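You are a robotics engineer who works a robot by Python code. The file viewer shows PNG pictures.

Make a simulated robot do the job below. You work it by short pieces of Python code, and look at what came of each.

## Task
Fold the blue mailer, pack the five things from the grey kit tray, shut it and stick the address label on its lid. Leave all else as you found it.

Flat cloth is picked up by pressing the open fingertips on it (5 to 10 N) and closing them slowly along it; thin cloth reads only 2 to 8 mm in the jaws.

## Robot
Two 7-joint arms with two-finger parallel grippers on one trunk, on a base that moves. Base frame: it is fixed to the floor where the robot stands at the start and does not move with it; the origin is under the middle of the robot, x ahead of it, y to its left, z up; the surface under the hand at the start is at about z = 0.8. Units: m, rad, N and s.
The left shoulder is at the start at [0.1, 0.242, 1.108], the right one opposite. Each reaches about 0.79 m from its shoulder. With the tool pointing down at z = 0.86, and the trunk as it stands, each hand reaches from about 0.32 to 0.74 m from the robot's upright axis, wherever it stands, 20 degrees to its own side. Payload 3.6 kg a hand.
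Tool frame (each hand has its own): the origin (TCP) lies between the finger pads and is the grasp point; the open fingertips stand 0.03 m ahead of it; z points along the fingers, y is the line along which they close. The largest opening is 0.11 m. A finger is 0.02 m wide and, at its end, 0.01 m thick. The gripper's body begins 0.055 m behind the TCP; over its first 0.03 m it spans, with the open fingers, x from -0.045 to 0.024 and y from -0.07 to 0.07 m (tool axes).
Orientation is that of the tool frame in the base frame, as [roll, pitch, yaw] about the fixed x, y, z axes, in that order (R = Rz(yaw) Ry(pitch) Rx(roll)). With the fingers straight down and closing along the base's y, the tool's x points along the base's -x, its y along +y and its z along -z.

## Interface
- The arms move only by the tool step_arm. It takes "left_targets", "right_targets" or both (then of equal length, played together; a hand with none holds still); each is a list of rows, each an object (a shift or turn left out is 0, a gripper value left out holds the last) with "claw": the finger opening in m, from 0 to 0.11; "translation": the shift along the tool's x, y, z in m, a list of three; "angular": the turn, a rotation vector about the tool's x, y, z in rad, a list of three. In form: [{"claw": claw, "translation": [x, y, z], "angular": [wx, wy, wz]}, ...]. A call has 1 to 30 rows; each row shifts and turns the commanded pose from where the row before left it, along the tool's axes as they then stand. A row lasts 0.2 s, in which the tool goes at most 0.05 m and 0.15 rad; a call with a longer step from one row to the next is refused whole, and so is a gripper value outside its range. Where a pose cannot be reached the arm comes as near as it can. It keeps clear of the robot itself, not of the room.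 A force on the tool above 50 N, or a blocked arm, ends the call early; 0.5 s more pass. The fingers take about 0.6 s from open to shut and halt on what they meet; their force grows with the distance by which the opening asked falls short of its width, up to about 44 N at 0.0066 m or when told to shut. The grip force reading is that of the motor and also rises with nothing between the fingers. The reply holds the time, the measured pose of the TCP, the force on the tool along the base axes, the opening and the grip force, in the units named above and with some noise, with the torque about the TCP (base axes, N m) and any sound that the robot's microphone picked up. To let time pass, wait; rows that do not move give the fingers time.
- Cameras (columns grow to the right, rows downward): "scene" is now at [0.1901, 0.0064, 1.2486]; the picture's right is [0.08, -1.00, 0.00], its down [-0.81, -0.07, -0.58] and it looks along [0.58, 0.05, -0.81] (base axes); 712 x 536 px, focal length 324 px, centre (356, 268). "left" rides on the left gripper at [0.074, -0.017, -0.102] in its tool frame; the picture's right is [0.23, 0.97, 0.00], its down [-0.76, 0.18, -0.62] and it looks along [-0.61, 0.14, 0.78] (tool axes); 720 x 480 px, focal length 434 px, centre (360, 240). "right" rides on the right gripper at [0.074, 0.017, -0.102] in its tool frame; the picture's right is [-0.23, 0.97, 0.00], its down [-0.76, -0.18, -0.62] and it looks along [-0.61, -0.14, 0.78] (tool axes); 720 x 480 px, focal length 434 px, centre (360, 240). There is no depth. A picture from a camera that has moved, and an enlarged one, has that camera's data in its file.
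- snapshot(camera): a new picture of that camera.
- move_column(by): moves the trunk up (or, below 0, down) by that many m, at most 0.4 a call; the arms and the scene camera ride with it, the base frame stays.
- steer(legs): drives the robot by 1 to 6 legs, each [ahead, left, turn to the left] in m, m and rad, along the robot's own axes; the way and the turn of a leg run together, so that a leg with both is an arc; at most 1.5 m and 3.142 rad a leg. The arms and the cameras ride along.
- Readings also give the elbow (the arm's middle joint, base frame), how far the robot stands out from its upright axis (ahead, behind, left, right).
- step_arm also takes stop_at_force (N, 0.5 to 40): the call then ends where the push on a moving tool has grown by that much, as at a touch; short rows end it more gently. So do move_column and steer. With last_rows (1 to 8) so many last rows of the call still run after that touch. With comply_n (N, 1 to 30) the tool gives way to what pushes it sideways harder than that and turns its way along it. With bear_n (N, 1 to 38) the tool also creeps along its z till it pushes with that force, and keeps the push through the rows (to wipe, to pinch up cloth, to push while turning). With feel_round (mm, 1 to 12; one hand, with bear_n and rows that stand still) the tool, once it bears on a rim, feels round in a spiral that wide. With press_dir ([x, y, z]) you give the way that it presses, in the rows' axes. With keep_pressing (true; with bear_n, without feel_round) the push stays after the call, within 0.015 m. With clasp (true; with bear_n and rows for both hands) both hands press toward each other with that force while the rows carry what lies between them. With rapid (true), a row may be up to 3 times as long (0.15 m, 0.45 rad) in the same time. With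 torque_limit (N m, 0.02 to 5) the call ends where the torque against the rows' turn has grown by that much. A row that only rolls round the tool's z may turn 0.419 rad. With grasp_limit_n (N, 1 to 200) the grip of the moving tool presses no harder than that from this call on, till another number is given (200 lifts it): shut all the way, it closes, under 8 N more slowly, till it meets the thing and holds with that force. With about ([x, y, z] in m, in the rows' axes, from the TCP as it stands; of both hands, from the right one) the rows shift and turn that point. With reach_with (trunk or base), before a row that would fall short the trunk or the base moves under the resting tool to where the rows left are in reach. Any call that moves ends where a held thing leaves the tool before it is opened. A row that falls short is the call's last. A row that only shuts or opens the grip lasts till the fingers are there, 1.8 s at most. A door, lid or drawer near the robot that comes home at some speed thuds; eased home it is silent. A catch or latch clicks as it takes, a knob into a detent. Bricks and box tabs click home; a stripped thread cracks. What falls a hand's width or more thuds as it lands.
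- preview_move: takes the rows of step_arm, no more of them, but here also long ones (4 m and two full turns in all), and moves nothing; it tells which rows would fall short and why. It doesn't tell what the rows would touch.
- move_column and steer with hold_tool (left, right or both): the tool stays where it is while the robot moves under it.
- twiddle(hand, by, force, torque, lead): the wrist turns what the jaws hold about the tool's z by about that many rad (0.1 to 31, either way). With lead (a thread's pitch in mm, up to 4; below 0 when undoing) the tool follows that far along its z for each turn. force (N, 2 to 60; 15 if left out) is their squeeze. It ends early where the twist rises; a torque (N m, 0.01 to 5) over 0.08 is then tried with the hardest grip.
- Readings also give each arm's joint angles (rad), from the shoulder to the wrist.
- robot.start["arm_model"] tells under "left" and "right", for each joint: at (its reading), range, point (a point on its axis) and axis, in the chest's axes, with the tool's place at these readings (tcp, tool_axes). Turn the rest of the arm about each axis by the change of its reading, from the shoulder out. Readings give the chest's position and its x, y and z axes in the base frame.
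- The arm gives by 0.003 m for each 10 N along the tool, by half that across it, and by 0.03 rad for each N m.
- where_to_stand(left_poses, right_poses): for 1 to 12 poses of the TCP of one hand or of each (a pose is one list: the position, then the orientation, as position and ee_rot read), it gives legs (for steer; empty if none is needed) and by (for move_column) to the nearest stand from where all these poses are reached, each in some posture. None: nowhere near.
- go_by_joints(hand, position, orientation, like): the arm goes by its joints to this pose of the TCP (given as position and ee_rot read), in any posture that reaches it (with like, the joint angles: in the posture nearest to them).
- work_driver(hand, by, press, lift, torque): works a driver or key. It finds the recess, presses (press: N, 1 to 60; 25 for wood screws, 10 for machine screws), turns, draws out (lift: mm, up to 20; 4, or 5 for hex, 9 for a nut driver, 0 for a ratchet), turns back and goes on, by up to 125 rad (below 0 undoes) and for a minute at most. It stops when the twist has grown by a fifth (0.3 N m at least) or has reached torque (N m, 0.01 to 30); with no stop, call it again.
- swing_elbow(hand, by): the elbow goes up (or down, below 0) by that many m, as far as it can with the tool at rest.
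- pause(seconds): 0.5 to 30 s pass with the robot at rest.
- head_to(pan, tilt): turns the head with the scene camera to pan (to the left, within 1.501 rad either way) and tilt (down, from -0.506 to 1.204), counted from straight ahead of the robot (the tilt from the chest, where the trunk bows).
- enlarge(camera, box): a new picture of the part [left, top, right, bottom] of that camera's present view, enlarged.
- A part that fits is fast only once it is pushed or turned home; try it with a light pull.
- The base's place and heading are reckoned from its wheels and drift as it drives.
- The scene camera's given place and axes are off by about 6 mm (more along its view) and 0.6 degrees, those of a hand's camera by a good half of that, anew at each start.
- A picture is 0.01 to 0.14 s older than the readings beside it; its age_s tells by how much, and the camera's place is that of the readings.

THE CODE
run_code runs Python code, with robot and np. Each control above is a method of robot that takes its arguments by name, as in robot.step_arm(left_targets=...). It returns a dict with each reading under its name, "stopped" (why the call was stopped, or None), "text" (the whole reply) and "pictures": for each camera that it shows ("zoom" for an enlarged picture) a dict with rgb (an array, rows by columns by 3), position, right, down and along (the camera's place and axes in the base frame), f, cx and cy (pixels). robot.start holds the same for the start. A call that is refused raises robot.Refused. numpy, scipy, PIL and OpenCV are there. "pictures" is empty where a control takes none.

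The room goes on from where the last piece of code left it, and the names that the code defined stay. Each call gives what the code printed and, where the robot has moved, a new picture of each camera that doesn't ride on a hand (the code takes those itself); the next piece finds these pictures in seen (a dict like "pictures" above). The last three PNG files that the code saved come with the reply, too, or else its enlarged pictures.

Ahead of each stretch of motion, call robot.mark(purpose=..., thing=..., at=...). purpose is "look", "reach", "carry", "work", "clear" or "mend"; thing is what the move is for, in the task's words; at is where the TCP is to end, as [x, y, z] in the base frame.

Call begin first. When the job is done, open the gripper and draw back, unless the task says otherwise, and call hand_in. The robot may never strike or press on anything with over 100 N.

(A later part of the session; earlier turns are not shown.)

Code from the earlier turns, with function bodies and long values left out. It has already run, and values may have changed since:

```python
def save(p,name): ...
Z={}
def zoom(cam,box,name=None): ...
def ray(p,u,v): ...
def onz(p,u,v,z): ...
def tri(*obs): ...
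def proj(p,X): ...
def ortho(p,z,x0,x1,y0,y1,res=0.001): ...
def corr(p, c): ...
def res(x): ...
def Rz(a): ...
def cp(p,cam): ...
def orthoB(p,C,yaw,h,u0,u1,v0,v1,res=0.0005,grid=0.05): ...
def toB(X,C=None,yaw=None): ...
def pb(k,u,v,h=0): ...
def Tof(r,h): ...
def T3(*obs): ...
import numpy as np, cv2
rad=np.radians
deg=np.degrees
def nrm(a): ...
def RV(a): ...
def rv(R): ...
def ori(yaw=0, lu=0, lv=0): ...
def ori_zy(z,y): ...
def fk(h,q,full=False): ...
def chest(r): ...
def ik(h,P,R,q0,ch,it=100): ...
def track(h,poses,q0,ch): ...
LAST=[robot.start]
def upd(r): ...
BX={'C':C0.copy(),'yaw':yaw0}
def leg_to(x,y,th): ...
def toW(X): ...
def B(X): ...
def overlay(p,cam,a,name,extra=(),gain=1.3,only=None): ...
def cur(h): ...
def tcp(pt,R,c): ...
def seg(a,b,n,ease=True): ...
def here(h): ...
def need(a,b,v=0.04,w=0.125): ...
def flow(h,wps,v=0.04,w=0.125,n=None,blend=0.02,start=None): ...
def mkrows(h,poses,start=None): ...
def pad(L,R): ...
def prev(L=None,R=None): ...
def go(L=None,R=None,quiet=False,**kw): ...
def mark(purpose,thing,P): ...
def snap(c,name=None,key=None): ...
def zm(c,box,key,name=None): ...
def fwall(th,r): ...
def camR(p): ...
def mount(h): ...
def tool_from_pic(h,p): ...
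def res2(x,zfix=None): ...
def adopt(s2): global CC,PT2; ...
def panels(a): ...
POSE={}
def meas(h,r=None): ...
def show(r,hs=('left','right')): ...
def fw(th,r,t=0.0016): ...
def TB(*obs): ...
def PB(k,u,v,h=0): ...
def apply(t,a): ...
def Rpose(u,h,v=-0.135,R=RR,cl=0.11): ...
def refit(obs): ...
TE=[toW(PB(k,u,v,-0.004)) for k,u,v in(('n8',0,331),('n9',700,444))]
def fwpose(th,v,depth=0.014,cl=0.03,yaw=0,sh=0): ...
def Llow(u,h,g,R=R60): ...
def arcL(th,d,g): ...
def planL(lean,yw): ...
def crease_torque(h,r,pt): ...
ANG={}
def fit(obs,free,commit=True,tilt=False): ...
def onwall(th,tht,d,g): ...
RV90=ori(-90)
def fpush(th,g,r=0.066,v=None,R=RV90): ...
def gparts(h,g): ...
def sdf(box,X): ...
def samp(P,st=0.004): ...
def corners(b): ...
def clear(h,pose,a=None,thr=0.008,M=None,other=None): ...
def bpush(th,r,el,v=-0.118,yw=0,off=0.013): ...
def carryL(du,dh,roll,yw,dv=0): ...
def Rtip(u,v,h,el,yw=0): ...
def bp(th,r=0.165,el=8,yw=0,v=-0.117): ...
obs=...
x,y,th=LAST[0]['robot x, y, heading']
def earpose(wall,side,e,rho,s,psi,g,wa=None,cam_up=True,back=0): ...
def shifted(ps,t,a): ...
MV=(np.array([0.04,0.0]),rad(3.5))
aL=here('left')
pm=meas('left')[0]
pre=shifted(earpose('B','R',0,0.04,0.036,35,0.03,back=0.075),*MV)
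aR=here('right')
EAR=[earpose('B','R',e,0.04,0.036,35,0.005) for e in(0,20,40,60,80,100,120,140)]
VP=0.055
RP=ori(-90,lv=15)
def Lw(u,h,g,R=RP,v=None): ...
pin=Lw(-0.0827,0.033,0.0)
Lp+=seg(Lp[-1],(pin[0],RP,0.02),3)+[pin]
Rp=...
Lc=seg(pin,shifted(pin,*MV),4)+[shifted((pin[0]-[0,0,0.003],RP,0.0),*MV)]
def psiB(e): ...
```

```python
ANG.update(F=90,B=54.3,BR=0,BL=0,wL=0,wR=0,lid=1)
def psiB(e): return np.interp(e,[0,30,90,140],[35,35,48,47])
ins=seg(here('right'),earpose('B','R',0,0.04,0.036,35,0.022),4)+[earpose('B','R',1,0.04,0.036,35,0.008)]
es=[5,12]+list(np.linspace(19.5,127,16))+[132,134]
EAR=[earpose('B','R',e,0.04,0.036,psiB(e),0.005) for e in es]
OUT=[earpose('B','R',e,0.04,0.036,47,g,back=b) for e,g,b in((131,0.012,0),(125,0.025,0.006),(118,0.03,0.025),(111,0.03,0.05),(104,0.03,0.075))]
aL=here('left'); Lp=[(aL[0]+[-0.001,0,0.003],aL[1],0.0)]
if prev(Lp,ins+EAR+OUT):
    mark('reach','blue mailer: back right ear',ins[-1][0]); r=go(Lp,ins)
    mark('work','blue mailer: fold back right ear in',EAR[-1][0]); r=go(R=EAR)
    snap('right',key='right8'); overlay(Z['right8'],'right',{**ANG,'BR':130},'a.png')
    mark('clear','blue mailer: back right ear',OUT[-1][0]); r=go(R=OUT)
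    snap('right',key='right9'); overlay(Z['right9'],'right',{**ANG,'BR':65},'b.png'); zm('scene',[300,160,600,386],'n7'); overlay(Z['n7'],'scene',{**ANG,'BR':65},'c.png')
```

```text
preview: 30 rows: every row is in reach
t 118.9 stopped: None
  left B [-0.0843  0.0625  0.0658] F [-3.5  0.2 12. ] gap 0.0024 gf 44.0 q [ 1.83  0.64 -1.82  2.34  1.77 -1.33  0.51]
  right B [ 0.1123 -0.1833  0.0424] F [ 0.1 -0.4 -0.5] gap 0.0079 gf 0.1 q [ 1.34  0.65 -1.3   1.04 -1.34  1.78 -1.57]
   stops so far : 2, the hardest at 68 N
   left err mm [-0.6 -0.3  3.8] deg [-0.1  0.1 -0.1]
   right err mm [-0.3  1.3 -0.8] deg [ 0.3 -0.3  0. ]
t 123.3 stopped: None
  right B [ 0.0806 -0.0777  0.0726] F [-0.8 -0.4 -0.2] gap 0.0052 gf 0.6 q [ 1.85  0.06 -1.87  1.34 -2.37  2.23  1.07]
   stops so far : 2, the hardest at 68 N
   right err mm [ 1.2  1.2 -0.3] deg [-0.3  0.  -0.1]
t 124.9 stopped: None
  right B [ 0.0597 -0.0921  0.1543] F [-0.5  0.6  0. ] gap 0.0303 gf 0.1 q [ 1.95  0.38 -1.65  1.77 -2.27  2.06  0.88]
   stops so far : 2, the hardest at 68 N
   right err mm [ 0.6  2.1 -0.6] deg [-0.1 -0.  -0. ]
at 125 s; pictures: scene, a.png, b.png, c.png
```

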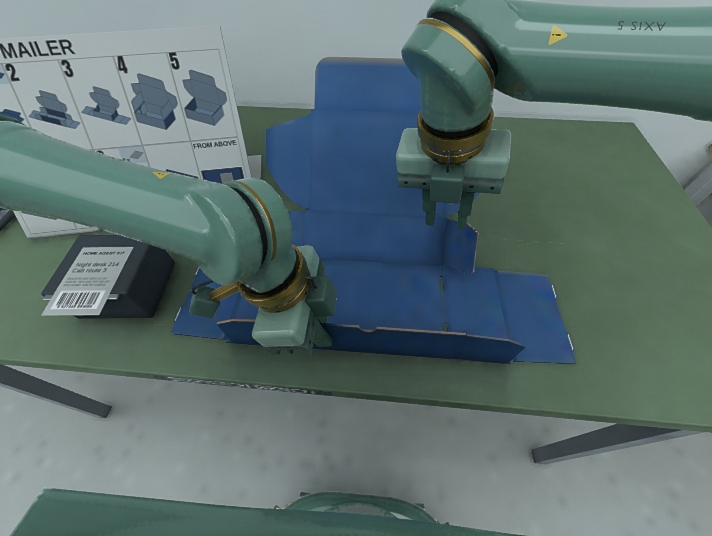

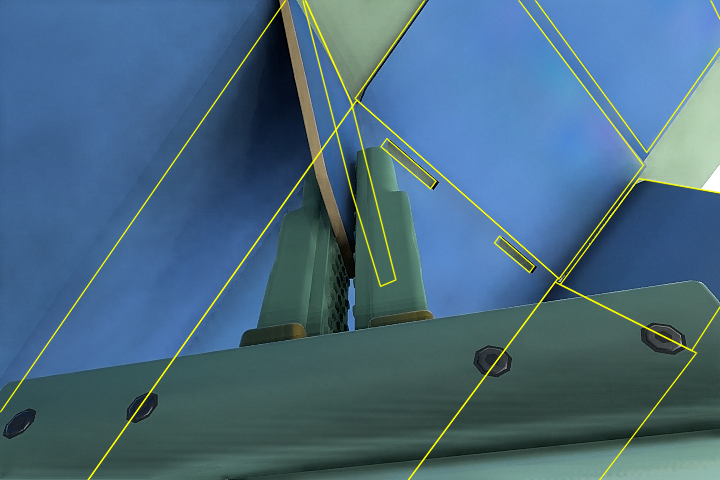

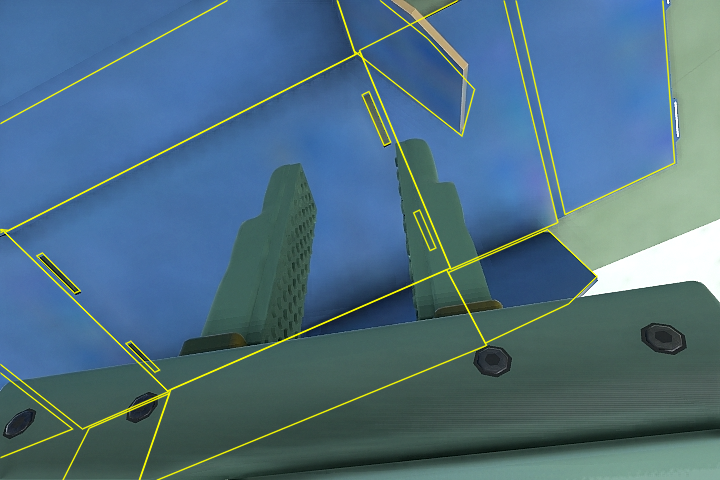

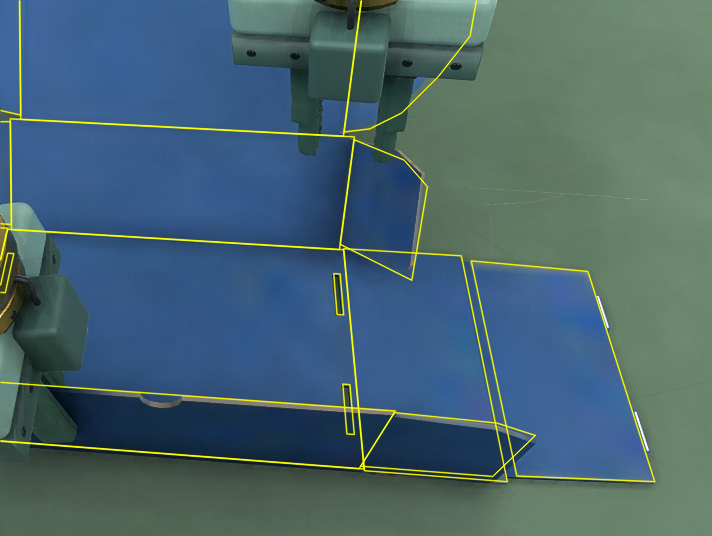

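```python
ANG.update(BR=65,B=52)
RF=ori(-180,lv=-15)
def fear(e,side='R',h=0.036,R=RF,dh=0):
    t=-1 if side=='R' else 1; a=rad(e); r=np.array([np.sin(a),t*np.cos(a),0]); m=np.array([-np.cos(a),t*np.sin(a),0])
    cs=np.array([[x,y,0.03] for x in(-.01,.01) for y in(-.0105,.0105)]); off=(cs-[0,0,0.03])@R.T
    sup=(-off@m).max(); rho=np.interp(e,[0,30,60,90,120,140],[0.071,0.067,0.060,0.053,0.056,0.06])
    c=np.array([-0.0815,t*0.12,h+dh])+rho*r+(0.0025+sup)*m
    return (tcp(c,R,(0,0,0.03)),R,0.0)
st_=fear(-5)
App=flow('right',[(st_[0]+[0.03,-0.01,0.085],RF,0.0),(st_[0]+[-0.006,0,0.062],RF,0.0),(st_[0]+[-0.003,0,0],RF,0.0)],v=0.035,blend=0.012)
ES=[2,10,21,34,48,63,78,93,107,119,129,135,138]
FE=[fear(e) for e in ES]
def flap_pose(gam,depth,g,tho=0,side='R',u=0.0,off=0,back=0,yaw=-180):
    t=-1 if side=='R' else 1; a=rad(tho); b=rad(tho+gam)
    S=np.array([u,t*(0.1229+0.0833*np.cos(a)+0.0063*np.cos((a+b)/2)),0.0833*np.sin(a)+0.0063*np.sin((a+b)/2)])
    d=np.array([0,t*np.cos(b),np.sin(b)]); n=np.array([0,-t*np.sin(b),np.cos(b)])
    R=ori(yaw,lv=t*(90-(tho+gam))); return (tcp(S+(0.080-depth+back)*d+(off-0.0012)*n,R,(0,0,0.03)),R,g)
preF=flap_pose(30,0.035,0.036,off=0.017,back=0.06)
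Out=flow('right',[fear(125,dh=0.004),fear(100,dh=0.035),(fear(80)[0]+[0,-0.03,0.06],ori(-180,lv=-25),0.01),(preF[0]+[0,0,0.02],preF[1],0.036),preF],start=FE[-1],v=0.035,blend=0.012)
print([c for ps in App for c in clear('right',ps,other=here('left'),thr=0.004)])
print([(e,clear('right',ps,{'FR':e},other=here('left'),thr=0.003)) for e,ps in zip(ES,FE)])
print([c for ps in Out for c in clear('right',ps,{'FR':69},other=here('left'),thr=0.004)])
if prev(R=App+FE) and prev(R=App[::3]+FE[::3]+Out):
    mark('reach','blue mailer: front right ear',App[-1][0]); r=go(R=App)
    mark('work','blue mailer: fold front right ear in',FE[-1][0]); r=go(R=FE)
    snap('right',key='right8'); overlay(Z['right8'],'right',{**ANG,'FR':135},'a.png')
    mark('reach','blue mailer: right side flap',Out[-1][0]); r=go(R=Out)
    snap('right',key='right9'); overlay(Z['right9'],'right',{**ANG,'FR':68},'b.png'); zm('scene',[300,160,600,386],'n7'); overlay(Z['n7'],'scene',{**ANG,'FR':68},'c.png')
```

```text
[]
[(2, ['tip+/FR 3', 'tip-/FR 2', 'fing-/FR 3']), (10, ['tip-/FR 3']), (21, ['tip-/FR 2']), (34, ['tip-/FR 2']), (48, ['tip-/FR 2']), (63, ['tip-/FR 2']), (78, ['tip-/FR 2']), (93, ['tip-/FR 2']), (107, ['tip-/FR 2']), (119, ['tip-/FR 3']), (129, ['tip-/FR 3']), (135, []), (138, ['tip-/FR 2'])]
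['tip+/FR 0']
preview: 22 rows: right hand would fall short: row 7 (row 7: joint 4 at its end (1 is at the shoulder); short by 0.011 m and 0.0 rad; another posture of the arm reaches the last pose; with reach_with the robot looks for a place from which the rows are in reach)
at 125 s; pictures: scene
```

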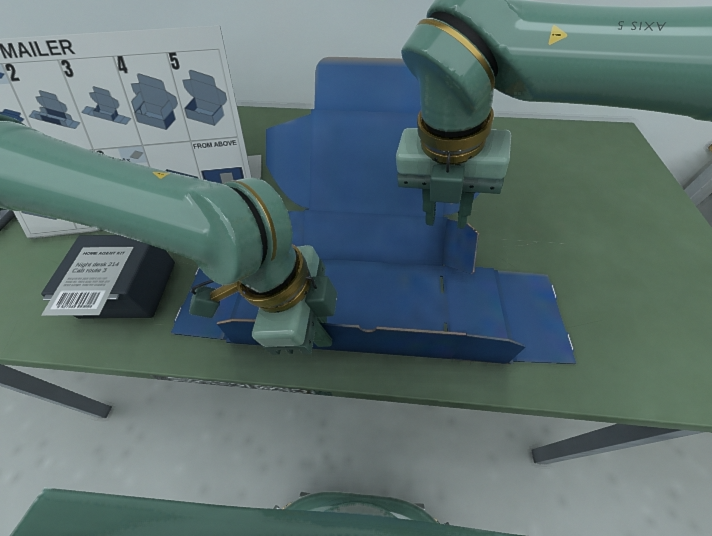

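```python
RF5=ori(-180,lu=6,lv=-15)
def tipto(ps,R,d=(0,0,0)): return (tcp(ps[0]+ps[1]@[0,0,0.03]+d,R,(0,0,0.03)),R,ps[2])
App=flow('right',[tipto(st_,RF5,(0.03,-0.01,0.08)),tipto(st_,RF5,(-0.008,0,0.06)),tipto(st_,RF5,(-0.005,0,0))],v=0.035,blend=0.012)
FE=[tipto(fear(2),ori(-180,lu=3,lv=-15),(-0.002,0,0))]+[fear(e) for e in ES[1:]]
Out=flow('right',[fear(125,dh=0.004),fear(100,dh=0.04),(fear(80)[0]+[0,-0.03,0.066],ori(-180,lv=-25),0.0),(preF[0]+[0,0,0.02],preF[1],0.036),preF],start=FE[-1],v=0.035,blend=0.012)
print([c for ps in App for c in clear('right',ps,other=here('left'),thr=0.004)])
if prev(R=App+FE) and prev(R=App[::3]+FE[::3]+Out):
    mark('reach','blue mailer: front right ear',App[-1][0]); r=go(R=App)
    mark('work','blue mailer: fold front right ear in',FE[-1][0]); r=go(R=FE)
    snap('right',key='right8'); overlay(Z['right8'],'right',{**ANG,'FR':135},'a.png')
    mark('reach','blue mailer: right side flap',Out[-1][0]); r=go(R=Out)
    snap('right',key='right9'); overlay(Z['right9'],'right',{**ANG,'FR':68},'b.png'); zm('scene',[300,160,600,386],'n7'); overlay(Z['n7'],'scene',{**ANG,'FR':68},'c.png')
```

```text
[]
preview: 22 rows: every row is in reach
preview: 18 rows: every row is in reach
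t 127.2 stopped: None
  right B [-0.1023 -0.1967  0.0662] F [-0.6  0.   0.6] gap 0.0 gf 33.9 q [ 1.47  1.1  -1.46  2.43 -2.1   1.6   0.81]
   stops so far : 2, the hardest at 68 N
   right err mm [0.6 0.6 1.4] deg [-0.   0.2  0.2]
t 130.0 stopped: None
  right B [-0.0296 -0.0927  0.0643] F [ 0.5 -0.3  0. ] gap 0.0 gf 34.1 q [ 1.51  0.68 -1.46  2.16 -2.26  1.65  0.96]
   stops so far : 2, the hardest at 68 N
   right err mm [-0.4  1.9 -0.6] deg [-0. -0.  0.]
t 132.7 stopped: None
  right B [ 0.0006 -0.3196  0.0829] F [-0.4  0.3  0.2] gap 0.0363 gf 0.0 q [ 1.08  1.39 -1.17  1.75 -1.    1.32 -0.44]
   stops so far : 2, the hardest at 68 N
   right err mm [0.6 1.7 0.1] deg [ 0.1 -0.3 -0.1]
at 133 s; pictures: scene, a.png, b.png, c.png
```

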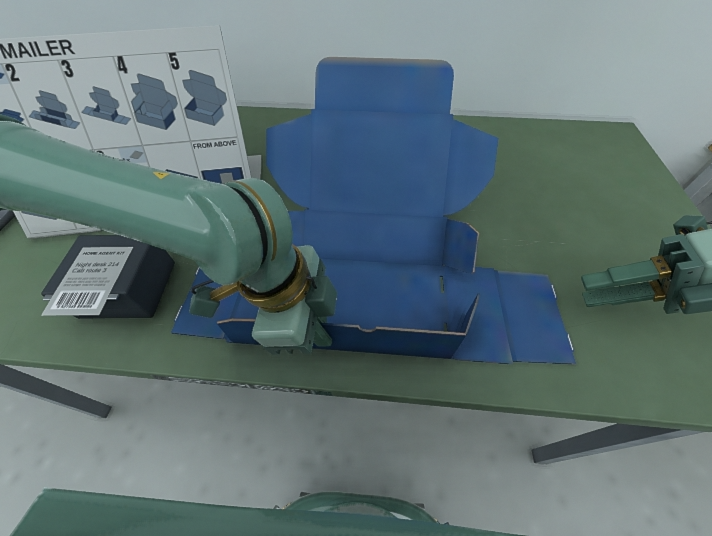

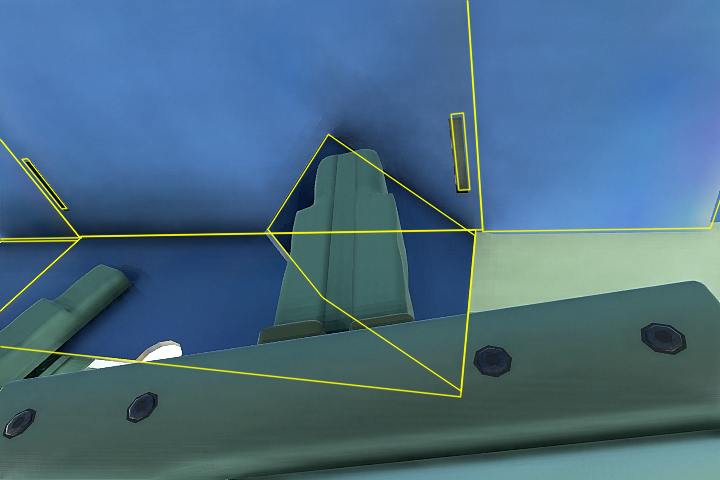

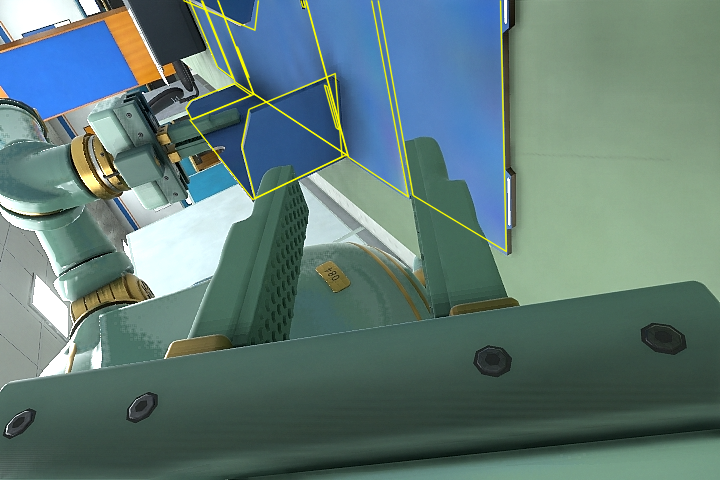

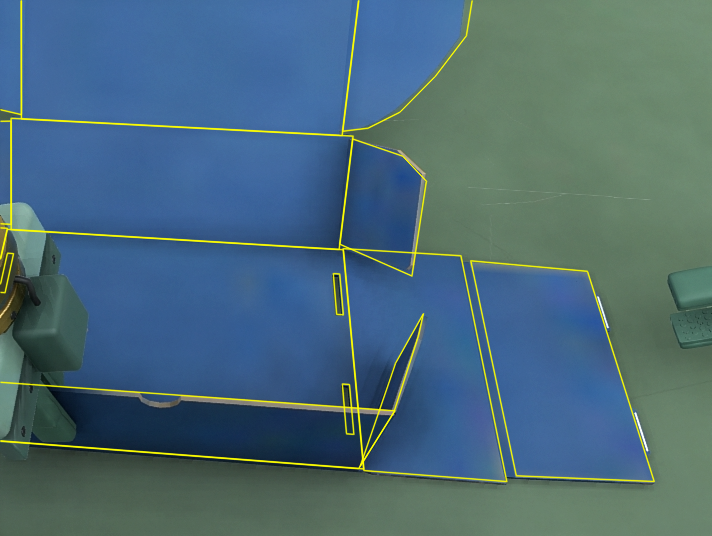

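```python
ANG.update(FR=68,B=50)
Lhold=here('left'); pm,Rm=meas('left'); Lrest=(np.array([Lhold[0][0],Lhold[0][1],pm[2]]),Lhold[1],0.0)
def rolled(ps,deg_,v0,dh=0):
    Rr=RV([-rad(deg_),0,0]); c=np.array([0,v0,0]); return (c+Rr@(ps[0]-c)+[0,0,dh],Rr@ps[1],ps[2])
Lt=seg(Lhold,rolled(Lrest,7.5,0.19),4)
if prev(L=Lt):
    mark('work','blue mailer: tilt to free the right flap',Lt[-1][0]); r=go(L=Lt)
    snap('right','a.png','right9'); zm('scene',[420,200,660,380],'n7','b.png')
```

```text
preview: 4 rows: every row is in reach
t 133.9 stopped: None
  left B [-0.0828  0.0729  0.0821] F [0.7 0.3 0.5] gap 0.0024 gf 43.7 q [ 1.8   0.78 -1.76  2.39  1.76 -1.24  0.39]
   stops so far : 2, the hardest at 68 N
   left err mm [ 0.9  0.4 -0.2] deg [ 0.4 -0.4 -0. ]
at 134 s; pictures: scene, a.png, b.png
```

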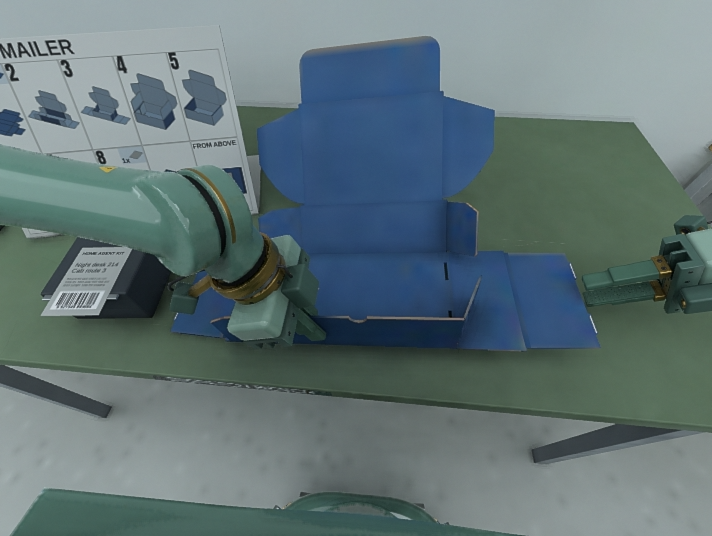

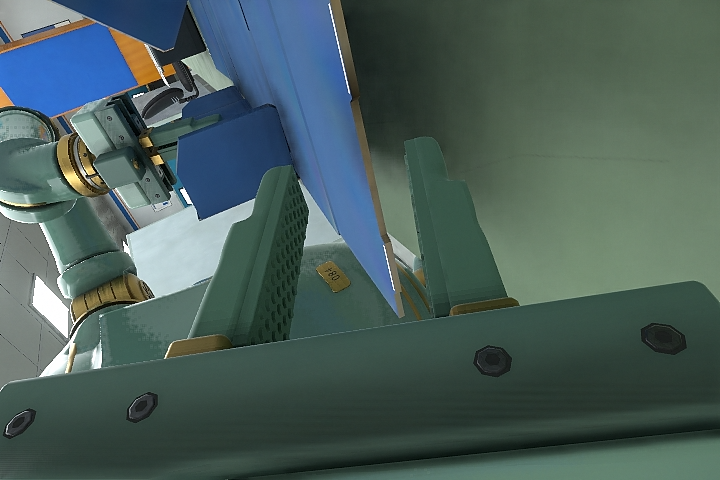

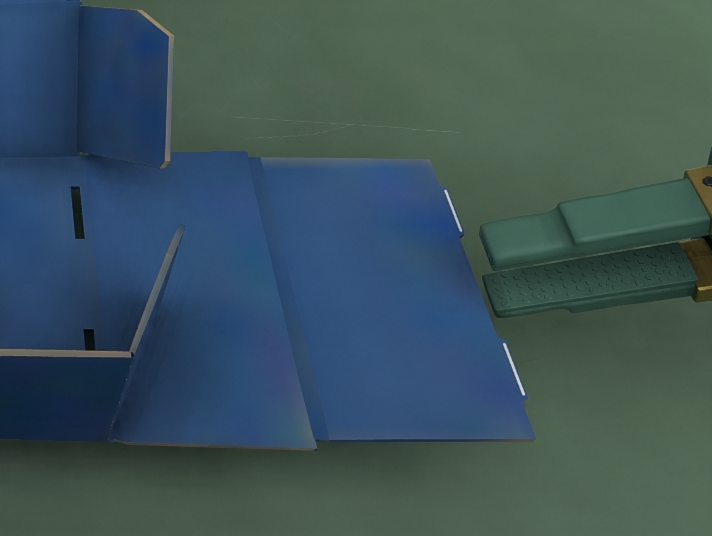

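```python
print(TB(('right9',402,317),('n7',535,439)),TB(('right9',351,93),('n7',461,232)))
Rp=[flap_pose(30,0.035,0.036,off=0.017,back=b) for b in(0.052,0.038,0.024,0.012,0.004,0.0)]
Lp=[here('left')]*2+seg(here('left'),(Lrest[0]-[0,0,0.003],Lrest[1],0.0),4)
CL=[flap_pose(30,0.035,g,off=max(0,g/2-0.0012)) for g in(0.027,0.018,0.009,0.003)]+[flap_pose(30,0.035,0.0)]
G1=[flap_pose(g,0.035,0.0) for g in(34,41,49,57,65,73,81,89,97,105,112,116)]
G2=[flap_pose(117-t,0.035,0.0,tho=t) for t in(4,12,22,33,44,54,61,64)]
Lh=(Lrest[0],Lrest[1],0.0)
for ps,a in[(CL[-1],{'iR':30}),(G1[-1],{'iR':116}),(G2[3],{'iR':84,'oR':33,'FR':80,'BR':68}),(G2[-1],{'iR':53,'oR':64,'FR':90,'BR':76})]:
    print([c for c in clear('right',ps,a,other=Lh,thr=0.012) if '/iR' not in c])
ok=prev(Lp,Rp+CL) and prev([Lp[-1]],[Rp[-1]]+G1+G2)
if ok:
    mark('reach','blue mailer: right inner wall',CL[-1][0]); r=go(Lp,Rp+CL)
    snap('right',key='right8'); overlay(Z['right8'],'right',{**ANG,'iR':30},'a.png'); zm('scene',[400,200,660,395],'n7'); overlay(Z['n7'],'scene',{**ANG,'iR':30},'b.png')
```

```text
(array([-0.0784, -0.2897,  0.0612]), [0.0006, 0.0006]) (array([ 0.0276, -0.2914,  0.0603]), [0.0002, 0.0002])
['body/table 7']
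[]
[]
[]
preview: 11 rows: every row is in reach
preview: 21 rows: every row is in reach
t 141.3 stopped: None
  left B [-0.0816  0.0616  0.0663] F [ 1.1 -2.7  3.1] gap 0.0024 gf 43.9 q [ 1.83  0.64 -1.82  2.33  1.76 -1.33  0.52]
  right B [ 0.0005 -0.2741  0.0364] F [-1.4  3.8  0.1] gap 0.0038 gf 5.9 q [ 1.01  1.28 -1.2   1.77 -1.01  1.15 -0.39]
   stops so far : 2, the hardest at 68 N
   left err mm [ 2.1 -1.2  3. ] deg [ 0.1 -0.4  0.3]
   right err mm [ 0.5  3.8 -1.7] deg [ 0.5 -0.1 -0. ]
at 141 s; pictures: scene, a.png, b.png
```

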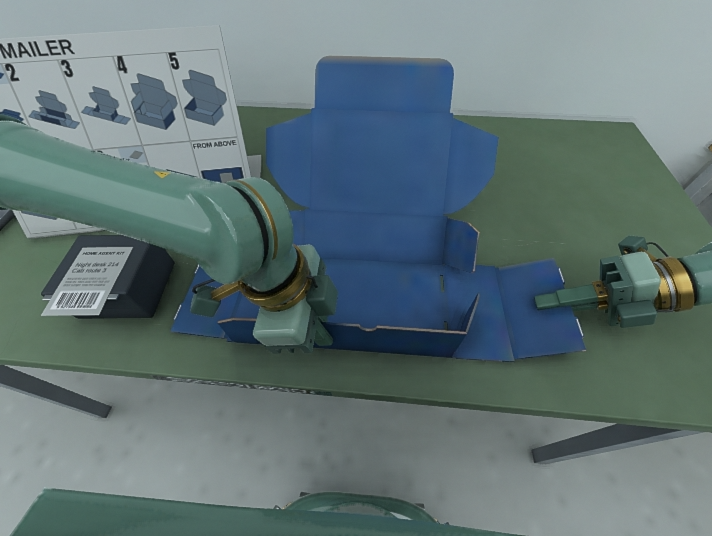

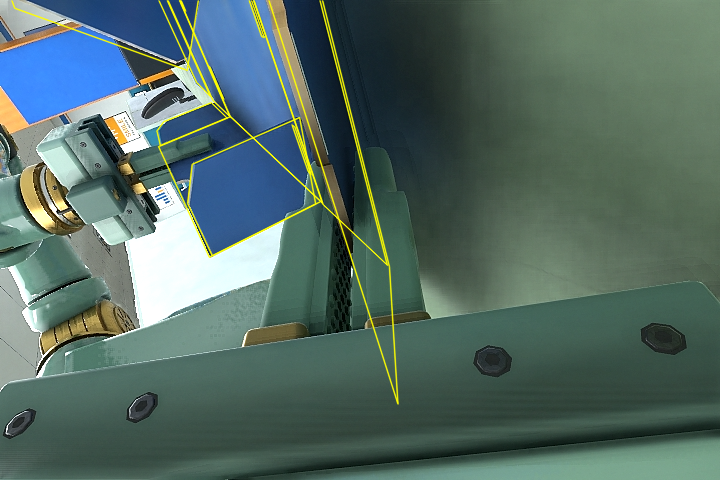

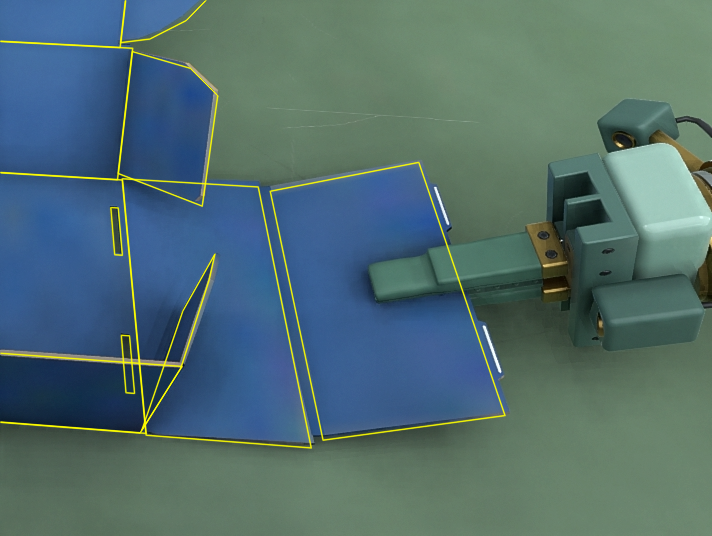

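```python
mark('work','blue mailer: crease the right inner wall',G1[-1][0]); r=go(R=G1); print(r['left_wrist_force'],crease_torque('right',r,(0,-0.209,0)))
snap('right',key='right8'); overlay(Z['right8'],'right',{**ANG,'iR':116},'a.png'); zm('scene',[340,180,600,375],'n7'); overlay(Z['n7'],'scene',{**ANG,'iR':116},'b.png')
```

```text
t 144.2 stopped: None
  right B [ 0.0001 -0.1779  0.0725] F [ 1.7 -8.1  0.1] gap 0.0019 gf 44.4 q [ 1.87  0.46 -1.86  1.97 -2.44  2.23  0.71]
   stops so far : 2, the hardest at 68 N
   right err mm [ 0.1 -0.1 -0.8] deg [-1.3 -0.4  0.2]
[0.1, 10.7, 3.5] [0.1211 0.3103 0.0765]
at 144 s; pictures: scene, a.png, b.png
```

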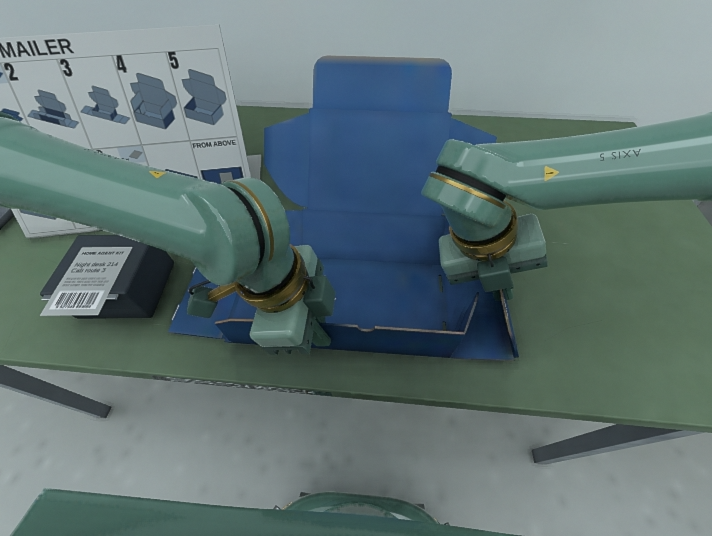

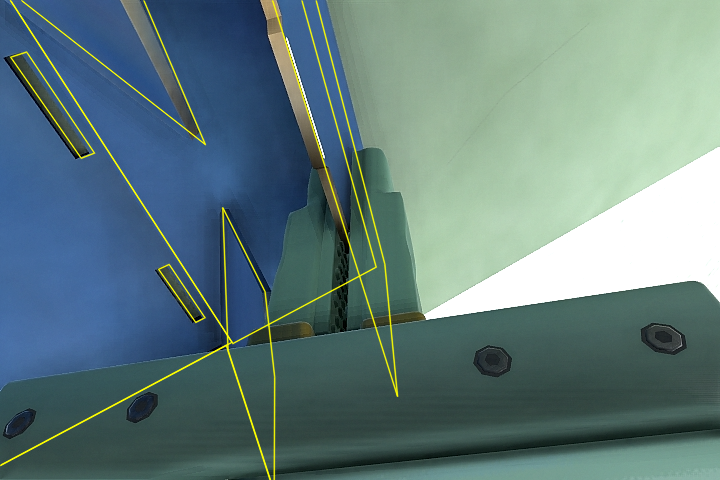

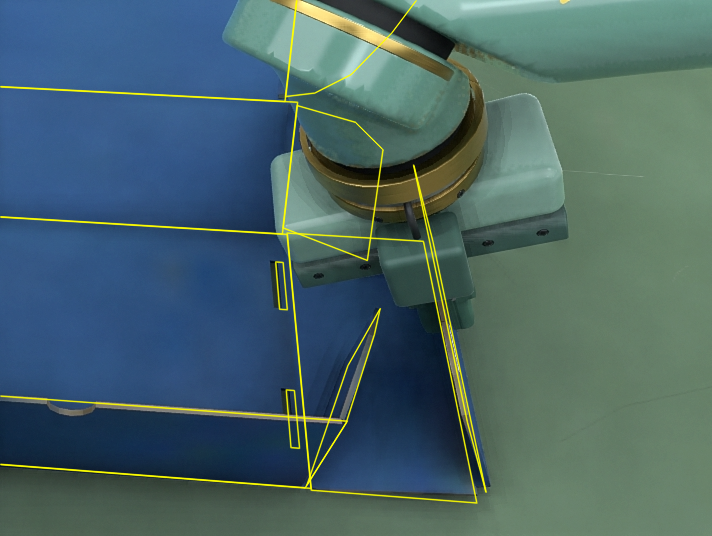

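```python
MV=(np.array([0.012,-0.13]),0.0)
def flap2(gam,tho,ex=0.004,side='R',depth=0.035,g=0.0,yaw=-180,**k):
    p,R,c=flap_pose(gam,depth,g,tho=tho,side=side,yaw=yaw,**k); t=-1 if side=='R' else 1
    return (p+ex*np.array([0,t*np.cos(rad(tho)),np.sin(rad(tho))]),R,c)
def tiltF(ps,a):
    Rr=RV([0,-rad(a),0]); c=np.array([-0.0815,0,0]); return (c+Rr@(ps[0]-c),Rr@ps[1],ps[2])
Lend=tiltF((Lrest[0]-[0,0,0.001],Lrest[1],0.0),16)
Lp=seg(here('left'),shifted(Lend,*MV),7); Rp=seg(here('right'),shifted(flap2(114,0),*MV),7)
G2=[shifted(flap2(g,t,ex),*MV) for t,g,ex in((3,111,.004),(10,105,.004),(20,96,.004),(31,86,.003),(42,76,.003),(53,66,.002),(62,58,.002),(67,54,.002),(69,52,.002))]
if prev(Lp,Rp+G2):
    mark('carry','blue mailer: slide it clear of the printer',Rp[-1][0]); r=go(Lp,Rp)
    mark('work','blue mailer: raise the right side wall',G2[-1][0]); r=go(R=G2); print(r['left_wrist_force'])
    apply(*MV); ANG.update(F=74,oR=69,iR=52)
    snap('right',key='right8'); overlay(Z['right8'],'right',ANG,'a.png'); zm('scene',[380,160,700,400],'n7'); overlay(Z['n7'],'scene',ANG,'b.png');  snap('left',key='left8'); overlay(Z['left8'],'left',ANG,'c.png')
```

```text
preview: 16 rows: every row is in reach
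t 146.0 stopped: None
  left B [-0.0883 -0.0656  0.0642] F [-1.1 -1.8  4.8] gap 0.0027 gf 44.1 q [ 1.87  0.11 -1.85  2.2   1.49 -1.47  1.02]
  right B [ 0.0121 -0.3115  0.0725] F [-0.8  0.5  0.4] gap 0.0019 gf 44.1 q [ 1.95  0.9  -1.96  2.08 -2.48  2.07  0.48]
   stops so far : 2, the hardest at 68 N
   left err mm [1.3 1.7 2.1] deg [ 0.  -0.4  0.3]
   right err mm [ 0.1  2.8 -1.8] deg [-0.  -0.3  0.3]
t 148.1 stopped: None
  right B [ 0.013  -0.2448  0.1476] F [ 1.4 -1.1 -3.7] gap 0.0019 gf 43.9 q [ 2.12  0.62 -1.93  2.03 -2.39  2.33  0.48]
   stops so far : 2, the hardest at 68 N
   right err mm [ 1.   0.5 -3.3] deg [ 0.2 -0.3  0.1]
[0.7, 0.5, 4.2]
at 148 s; pictures: scene, a.png, b.png, c.png
```

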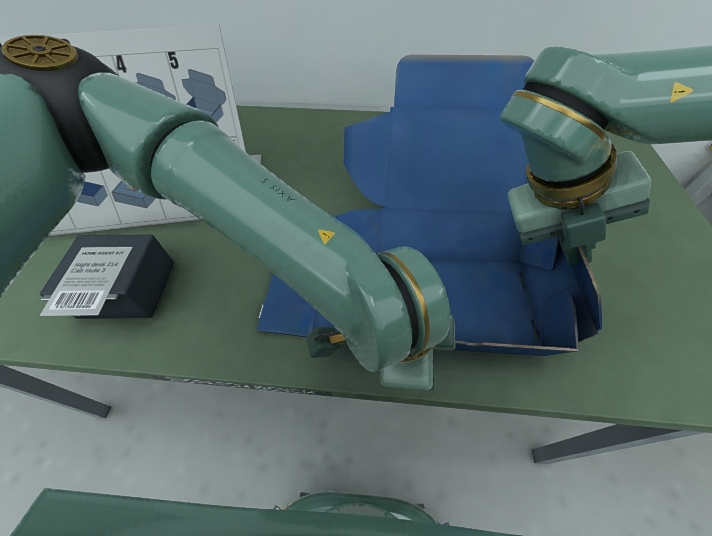

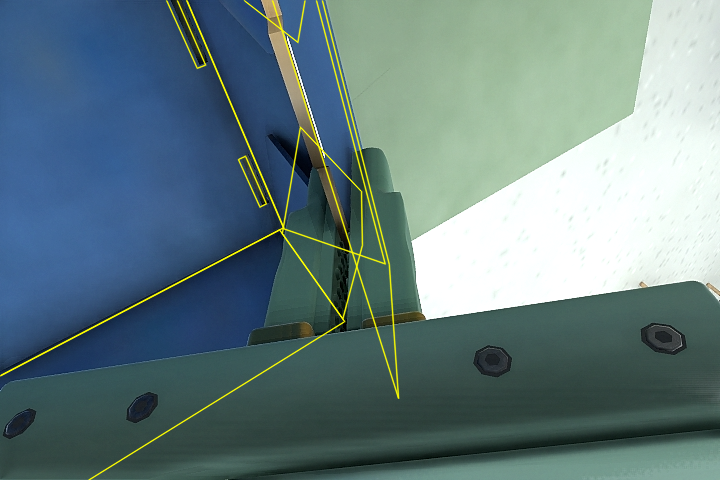

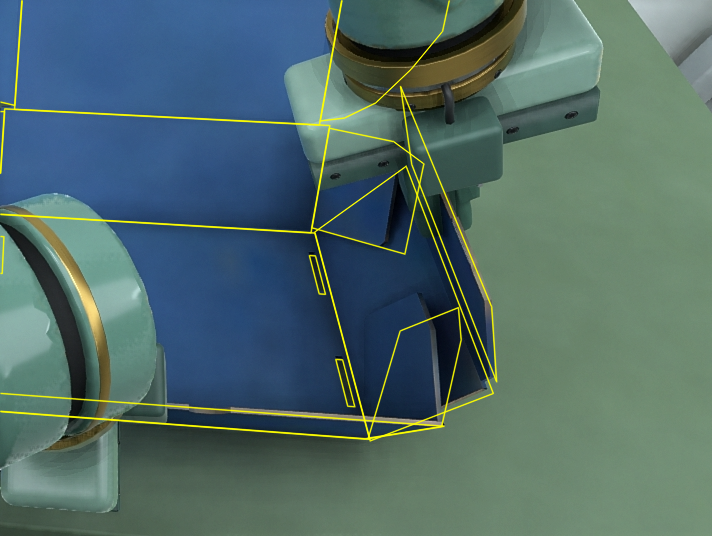

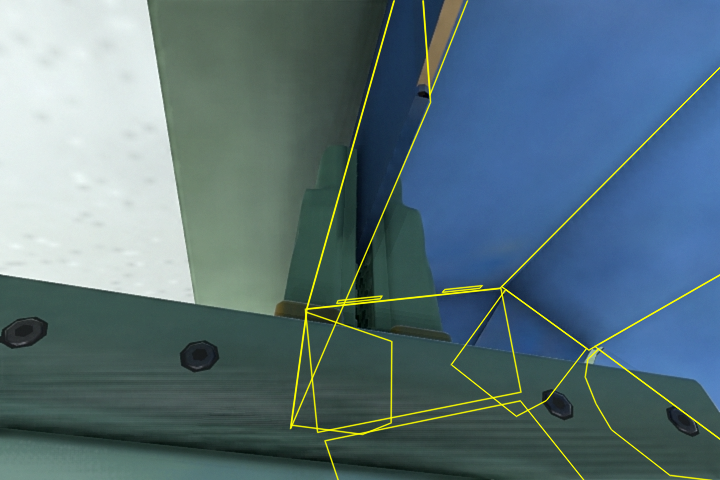

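```python
Rel=[flap2(54,62,0.002,g=0.02),flap2(56,53,0.002,g=0.04),flap2(58,43,0.002,g=0.05,back=0.008),flap2(60,34,0.002,g=0.05,back=0.025),flap2(62,29,0.002,g=0.05,back=0.05)]
RQ=ori(-270,lv=-15)
def Rw(u,h,g,R=RQ,v=-0.055): return (tcp((u,v,h),R,(0,0,0.03)),R,g)
FA=85
pinR=tiltF(Rw(-0.0827,0.036,0.0),90-FA)
To=flow('right',[(Rel[-1][0]+[-0.01,0.01,0.015],ori(-195,lv=-3),0.05),Rw(-0.06,0.125,0.05,ori(-245,lv=-10),-0.10),tiltF(Rw(-0.0827,0.10,0.05),90-FA),(tiltF(Rw(-0.0827,0.05,0.04),90-FA))],start=Rel[-1],v=0.035,blend=0.012)
To+=[tiltF(Rw(-0.0827,0.040,0.02),90-FA),(pinR[0],pinR[1],0.006),pinR]
Lup=[here('left')]*5+seg(here('left'),tiltF((Lrest[0]-[0,0,0.001],Lrest[1],0.0),90-FA),4)
A2=dict(F=FA,oR=32,iR=58,FR=78,BR=70)
print([c for ps in To for c in clear('right',ps,A2,other=Lup[-1],thr=0.006)])
if prev(Lup,Rel+To):
    mark('reach','blue mailer: front wall, right hand',pinR[0]); r=go(Lup,Rel+To[:-3])
    ANG.update(A2)
    snap('right',key='right8'); overlay(Z['right8'],'right',ANG,'a.png'); zm('scene',[300,130,700,430],'n7'); overlay(Z['n7'],'scene',ANG,'b.png')
```

```text
['tip+/F 4', 'fing+/F 4', 'tip-/F 2', 'fing-/F 2', 'tip+/F 1', 'fing+/F 1', 'tip-/F -1', 'fing-/F -1']
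preview: 24 rows: every row is in reach
t 152.7 stopped: None
  left B [-0.0878  0.0632  0.0668] F [-0.2 -1.   0.7] gap 0.0027 gf 44.1 q [ 1.83  0.18 -1.79  2.08  1.69 -1.36  0.76]
  right B [-0.0887 -0.0617  0.0779] F [0.5 0.4 0.2] gap 0.04 gf 0.1 q [ 1.5   1.1  -1.44  2.48 -2.26  1.58  2.47]
   stops so far : 2, the hardest at 68 N
   left err mm [1.5 0.4 2. ] deg [ 0.  -0.4  0.2]
   right err mm [ 0.9  1.1 -0.6] deg [-0.2  0.1  0.1]
at 153 s; pictures: scene, a.png, b.png
```

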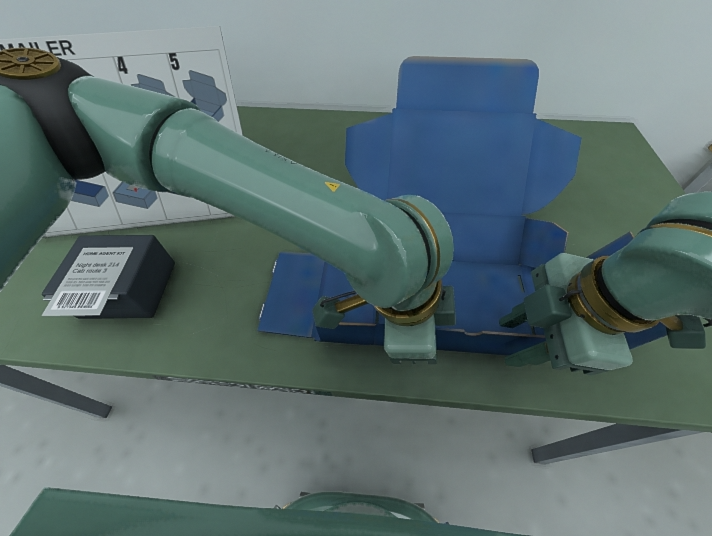

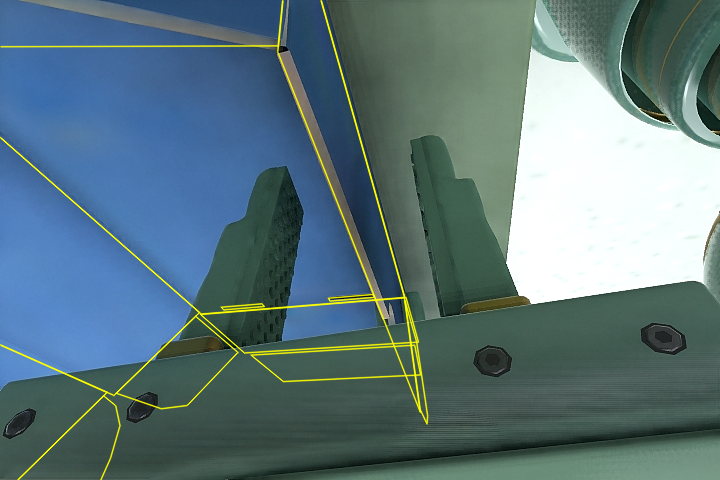

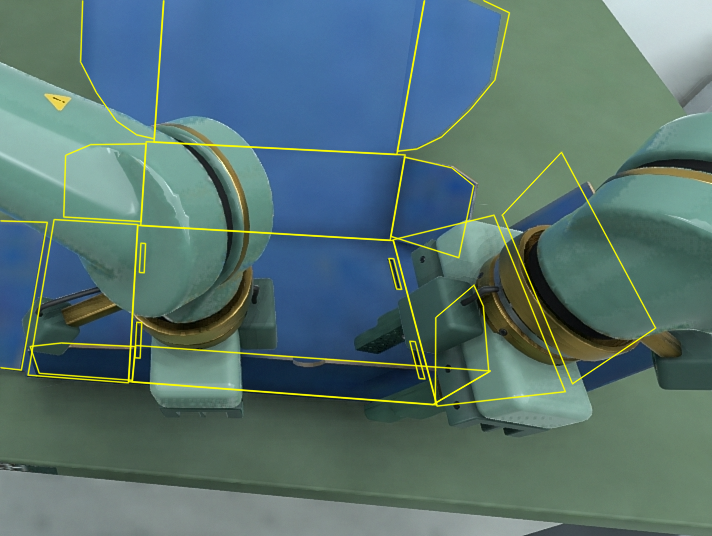

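```python
ANG.update(oR=22,iR=45,B=50,BR=66,FR=72)
def psiL(e): return np.interp(e,[0,30,90,140],[43,43,52,52])
def eL(e,g,back=0,psi=None): return earpose('B','L',e,0.04,0.036,psiL(e) if psi is None else psi,g,cam_up=False,back=back)
aL=here('left')
rel=[(aL[0]+[0,0,0.002],aL[1],0.02),(aL[0]-0.02*aL[1][:,2],aL[1],0.035)]
preL=eL(0,0.03,back=0.07)
ToL=rel+flow('left',[(aL[0]-0.07*aL[1][:,2],aL[1],0.035),((aL[0]+preL[0])/2+[0,0.04,0.06],ori(-85,lv=30,lu=10),0.03),eL(0,0.03,back=0.085),preL],start=rel[-1],v=0.04,blend=0.015)
insL=seg(preL,eL(0,0.022),4)+[eL(1,0.008)]
EARL=[eL(e,0.005) for e in es]
OUTL=[eL(e,g,b,52) for e,g,b in((131,0.012,0),(125,0.025,0.006),(118,0.03,0.025),(111,0.03,0.05),(104,0.03,0.075))]
print([c for ps in ToL[2:]+insL[:3] for c in clear('left',ps,other=pinR,thr=0.008)])
print([(int(e),[c for c in clear('left',ps,{'BL':e},other=pinR,thr=0.012) if '/BL' not in c]) for e,ps in zip(es,EARL)])
prev(ToL+insL,To[-3:]); prev(ToL[::3]+insL[-1:]+EARL[::2]+OUTL,To[-3:])
```

```text
['joint/card -20', 'wrist/card -8', 'joint/card -39', 'wrist/card -17', 'joint/card -32', 'wrist/card -16', 'joint/card -28', 'cam/card 6', 'wrist/card -7', 'joint/card -31', 'wrist/card 3', 'joint/card -38', 'joint/card -35']
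[(5, ['joint/card -27']), (12, ['joint/card -19']), (19, ['joint/card -2']), (26, []), (33, []), (41, []), (48, []), (55, []), (62, []), (69, []), (76, []), (84, []), (91, []), (98, []), (105, []), (112, []), (119, []), (127, []), (132, ['body/lid 6']), (134, ['body/lid 2'])]
preview: 19 rows: every row is in reach
preview: 21 rows: every row is in reach
at 153 s; pictures: scene
```

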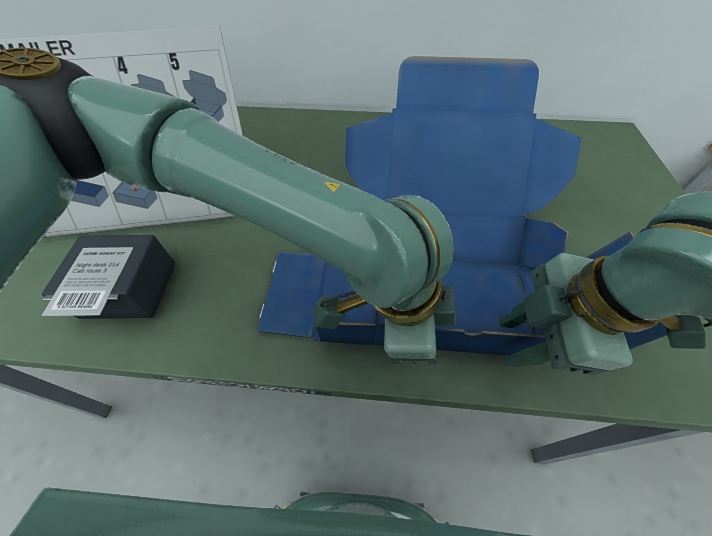

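```python
def eL2(e,et,g,back=0):
    p0,R0_,_=earpose('B','L',e,0.058,0.052,43,g,cam_up=False); pt=p0+R0_@[0,0,0.03]
    R=eL(et,g)[1]; return (tcp(pt,R,(0,0,0.03-0.024+back)),R,g)
preL=eL2(0,38,0.042,back=0.055)
ToL=rel+flow('left',[(aL[0]-0.07*aL[1][:,2],aL[1],0.035),((aL[0]+preL[0])/2+[-0.02,0.03,0.045],ori(-70,lv=25,lu=0),0.042),preL],start=rel[-1],v=0.04,blend=0.015)
insL=seg(preL,eL2(0,38,0.042),4)
TR=[eL2(*x) for x in((5,38,0.036),(13,38,0.029),(22,39,0.022),(32,41,0.015),(42,45,0.009))]
es2=list(np.linspace(51,127,11))+[131,133]
EARL=TR+[eL(e,0.005) for e in es2]
print([c for ps in ToL[2:]+insL for c in clear('left',ps,other=pinR,thr=0.012)])
print([(int(e),[c for c in clear('left',ps,{'BL':e},other=pinR,thr=0.012) if '/BL' not in c or e<45]) for e,ps in zip([5,13,22,32,42]+es2,EARL)])
prev(ToL+insL,To[-3:]); prev(ToL[::3]+insL[-1:]+EARL+OUTL,To[-3:])
```

```text
['tip+/BL 10', 'joint/card 6', 'tip+/BL 10', 'joint/card 11', 'tip+/BL 10', 'tip+/BL 10', 'fing+/BL 10', 'tip-/BL 6', 'tip+/table 11', 'tip+/BL 11', 'fing+/BL 10', 'tip-/BL 1', 'motor/wL 12', 'tip+/table 2']
[(5, ['tip+/BL 10', 'fing+/BL 9', 'tip-/BL 1', 'tip+/table 7']), (13, ['tip+/BL 9', 'fing+/BL 8', 'tip-/BL 3', 'fing-/BL 12']), (22, ['tip+/BL 9', 'fing+/BL 7', 'tip-/BL 3', 'fing-/BL 9']), (32, ['tip+/BL 7', 'fing+/BL 6', 'tip-/BL 3', 'fing-/BL 6']), (42, ['tip+/BL 5', 'fing+/BL 5', 'tip-/BL 2', 'fing-/BL 3']), (51, []), (58, []), (66, []), (73, []), (81, []), (89, []), (96, []), (104, []), (111, []), (119, []), (127, []), (131, ['body/lid 7']), (133, ['body/lid 4'])]
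preview: 17 rows: every row is in reach
preview: 29 rows: every row is in reach
at 153 s; pictures: scene
```

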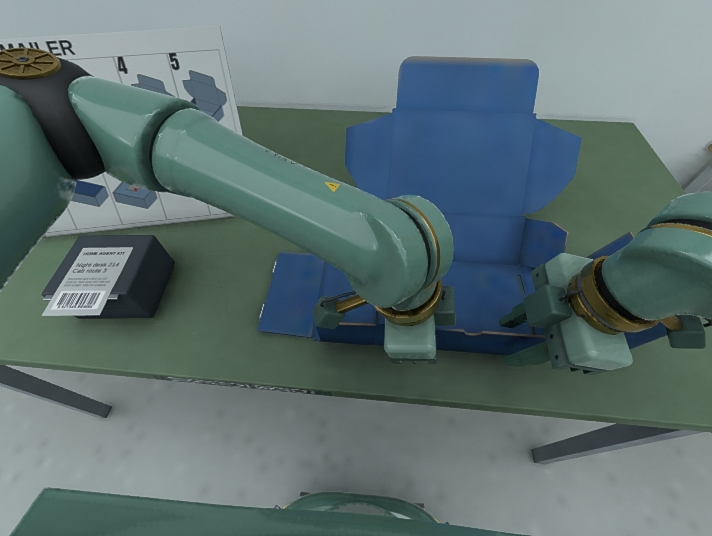

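```python
snap('scene',key='S2'); x,e=T3(('S',362,10),('S2',220,25)); print(toB(x),e)
nB=np.array([-np.sin(rad(50)),0,np.cos(rad(50))])
def up(ps,k): return (ps[0]+k*(0.004*nB+[0,0,0.002]),ps[1],ps[2])
preL=up(eL2(0,40,0.042,back=0.05),1)
ToL=rel+flow('left',[(aL[0]-0.07*aL[1][:,2],aL[1],0.035),((aL[0]+preL[0])/2+[-0.025,0.025,0.045],ori(-70,lv=25,lu=0),0.042),preL],start=rel[-1],v=0.04,blend=0.015)
insL=seg(preL,up(eL2(0,38,0.042),1),4)
EARL=[up(p,k) for p,k in zip(TR,(1,0.8,0.6,0.3,0))]+[eL(e,0.005) for e in es2]
if prev(ToL+insL,To[-3:]):
    mark('reach','blue mailer: front wall, right hand',pinR[0]); r=go(R=To[-3:]+[(pinR[0]-[0,0,0.002],pinR[1],0.0)])
    mark('reach','blue mailer: back left ear',insL[-1][0]); r=go(L=ToL); print(r['right_wrist_force'])
    snap('left',key='left8'); overlay(Z['left8'],'left',ANG,'a.png'); zm('scene',[200,100,620,416],'n7'); overlay(Z['n7'],'scene',ANG,'b.png')
```

```text
[0.3112 0.2733 0.2497] [0.0001, 0.0001]
preview: 17 rows: every row is in reach
t 154.4 stopped: None
  right B [-0.0885 -0.061   0.0623] F [-2.4  0.5  5. ] gap 0.0024 gf 43.8 q [ 1.45  1.1  -1.46  2.46 -2.3   1.54  2.47]
   stops so far : 2, the hardest at 68 N
   right err mm [-0.1  1.8 -0.3] deg [-0.  -0.2  0.2]
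t 157.4 stopped: None
  left B [0.1182 0.2084 0.0894] F [0.5 0.3 0.3] gap 0.0424 gf 0.0 q [ 1.7   0.56 -1.6   1.39  2.4  -1.36  0.41]
   stops so far : 2, the hardest at 68 N
   left err mm [-0.2 -0.2 -0.8] deg [ 0.   0.1 -0.1]
[-0.8, -0.7, 3.8]
at 157 s; pictures: scene, a.png, b.png
```

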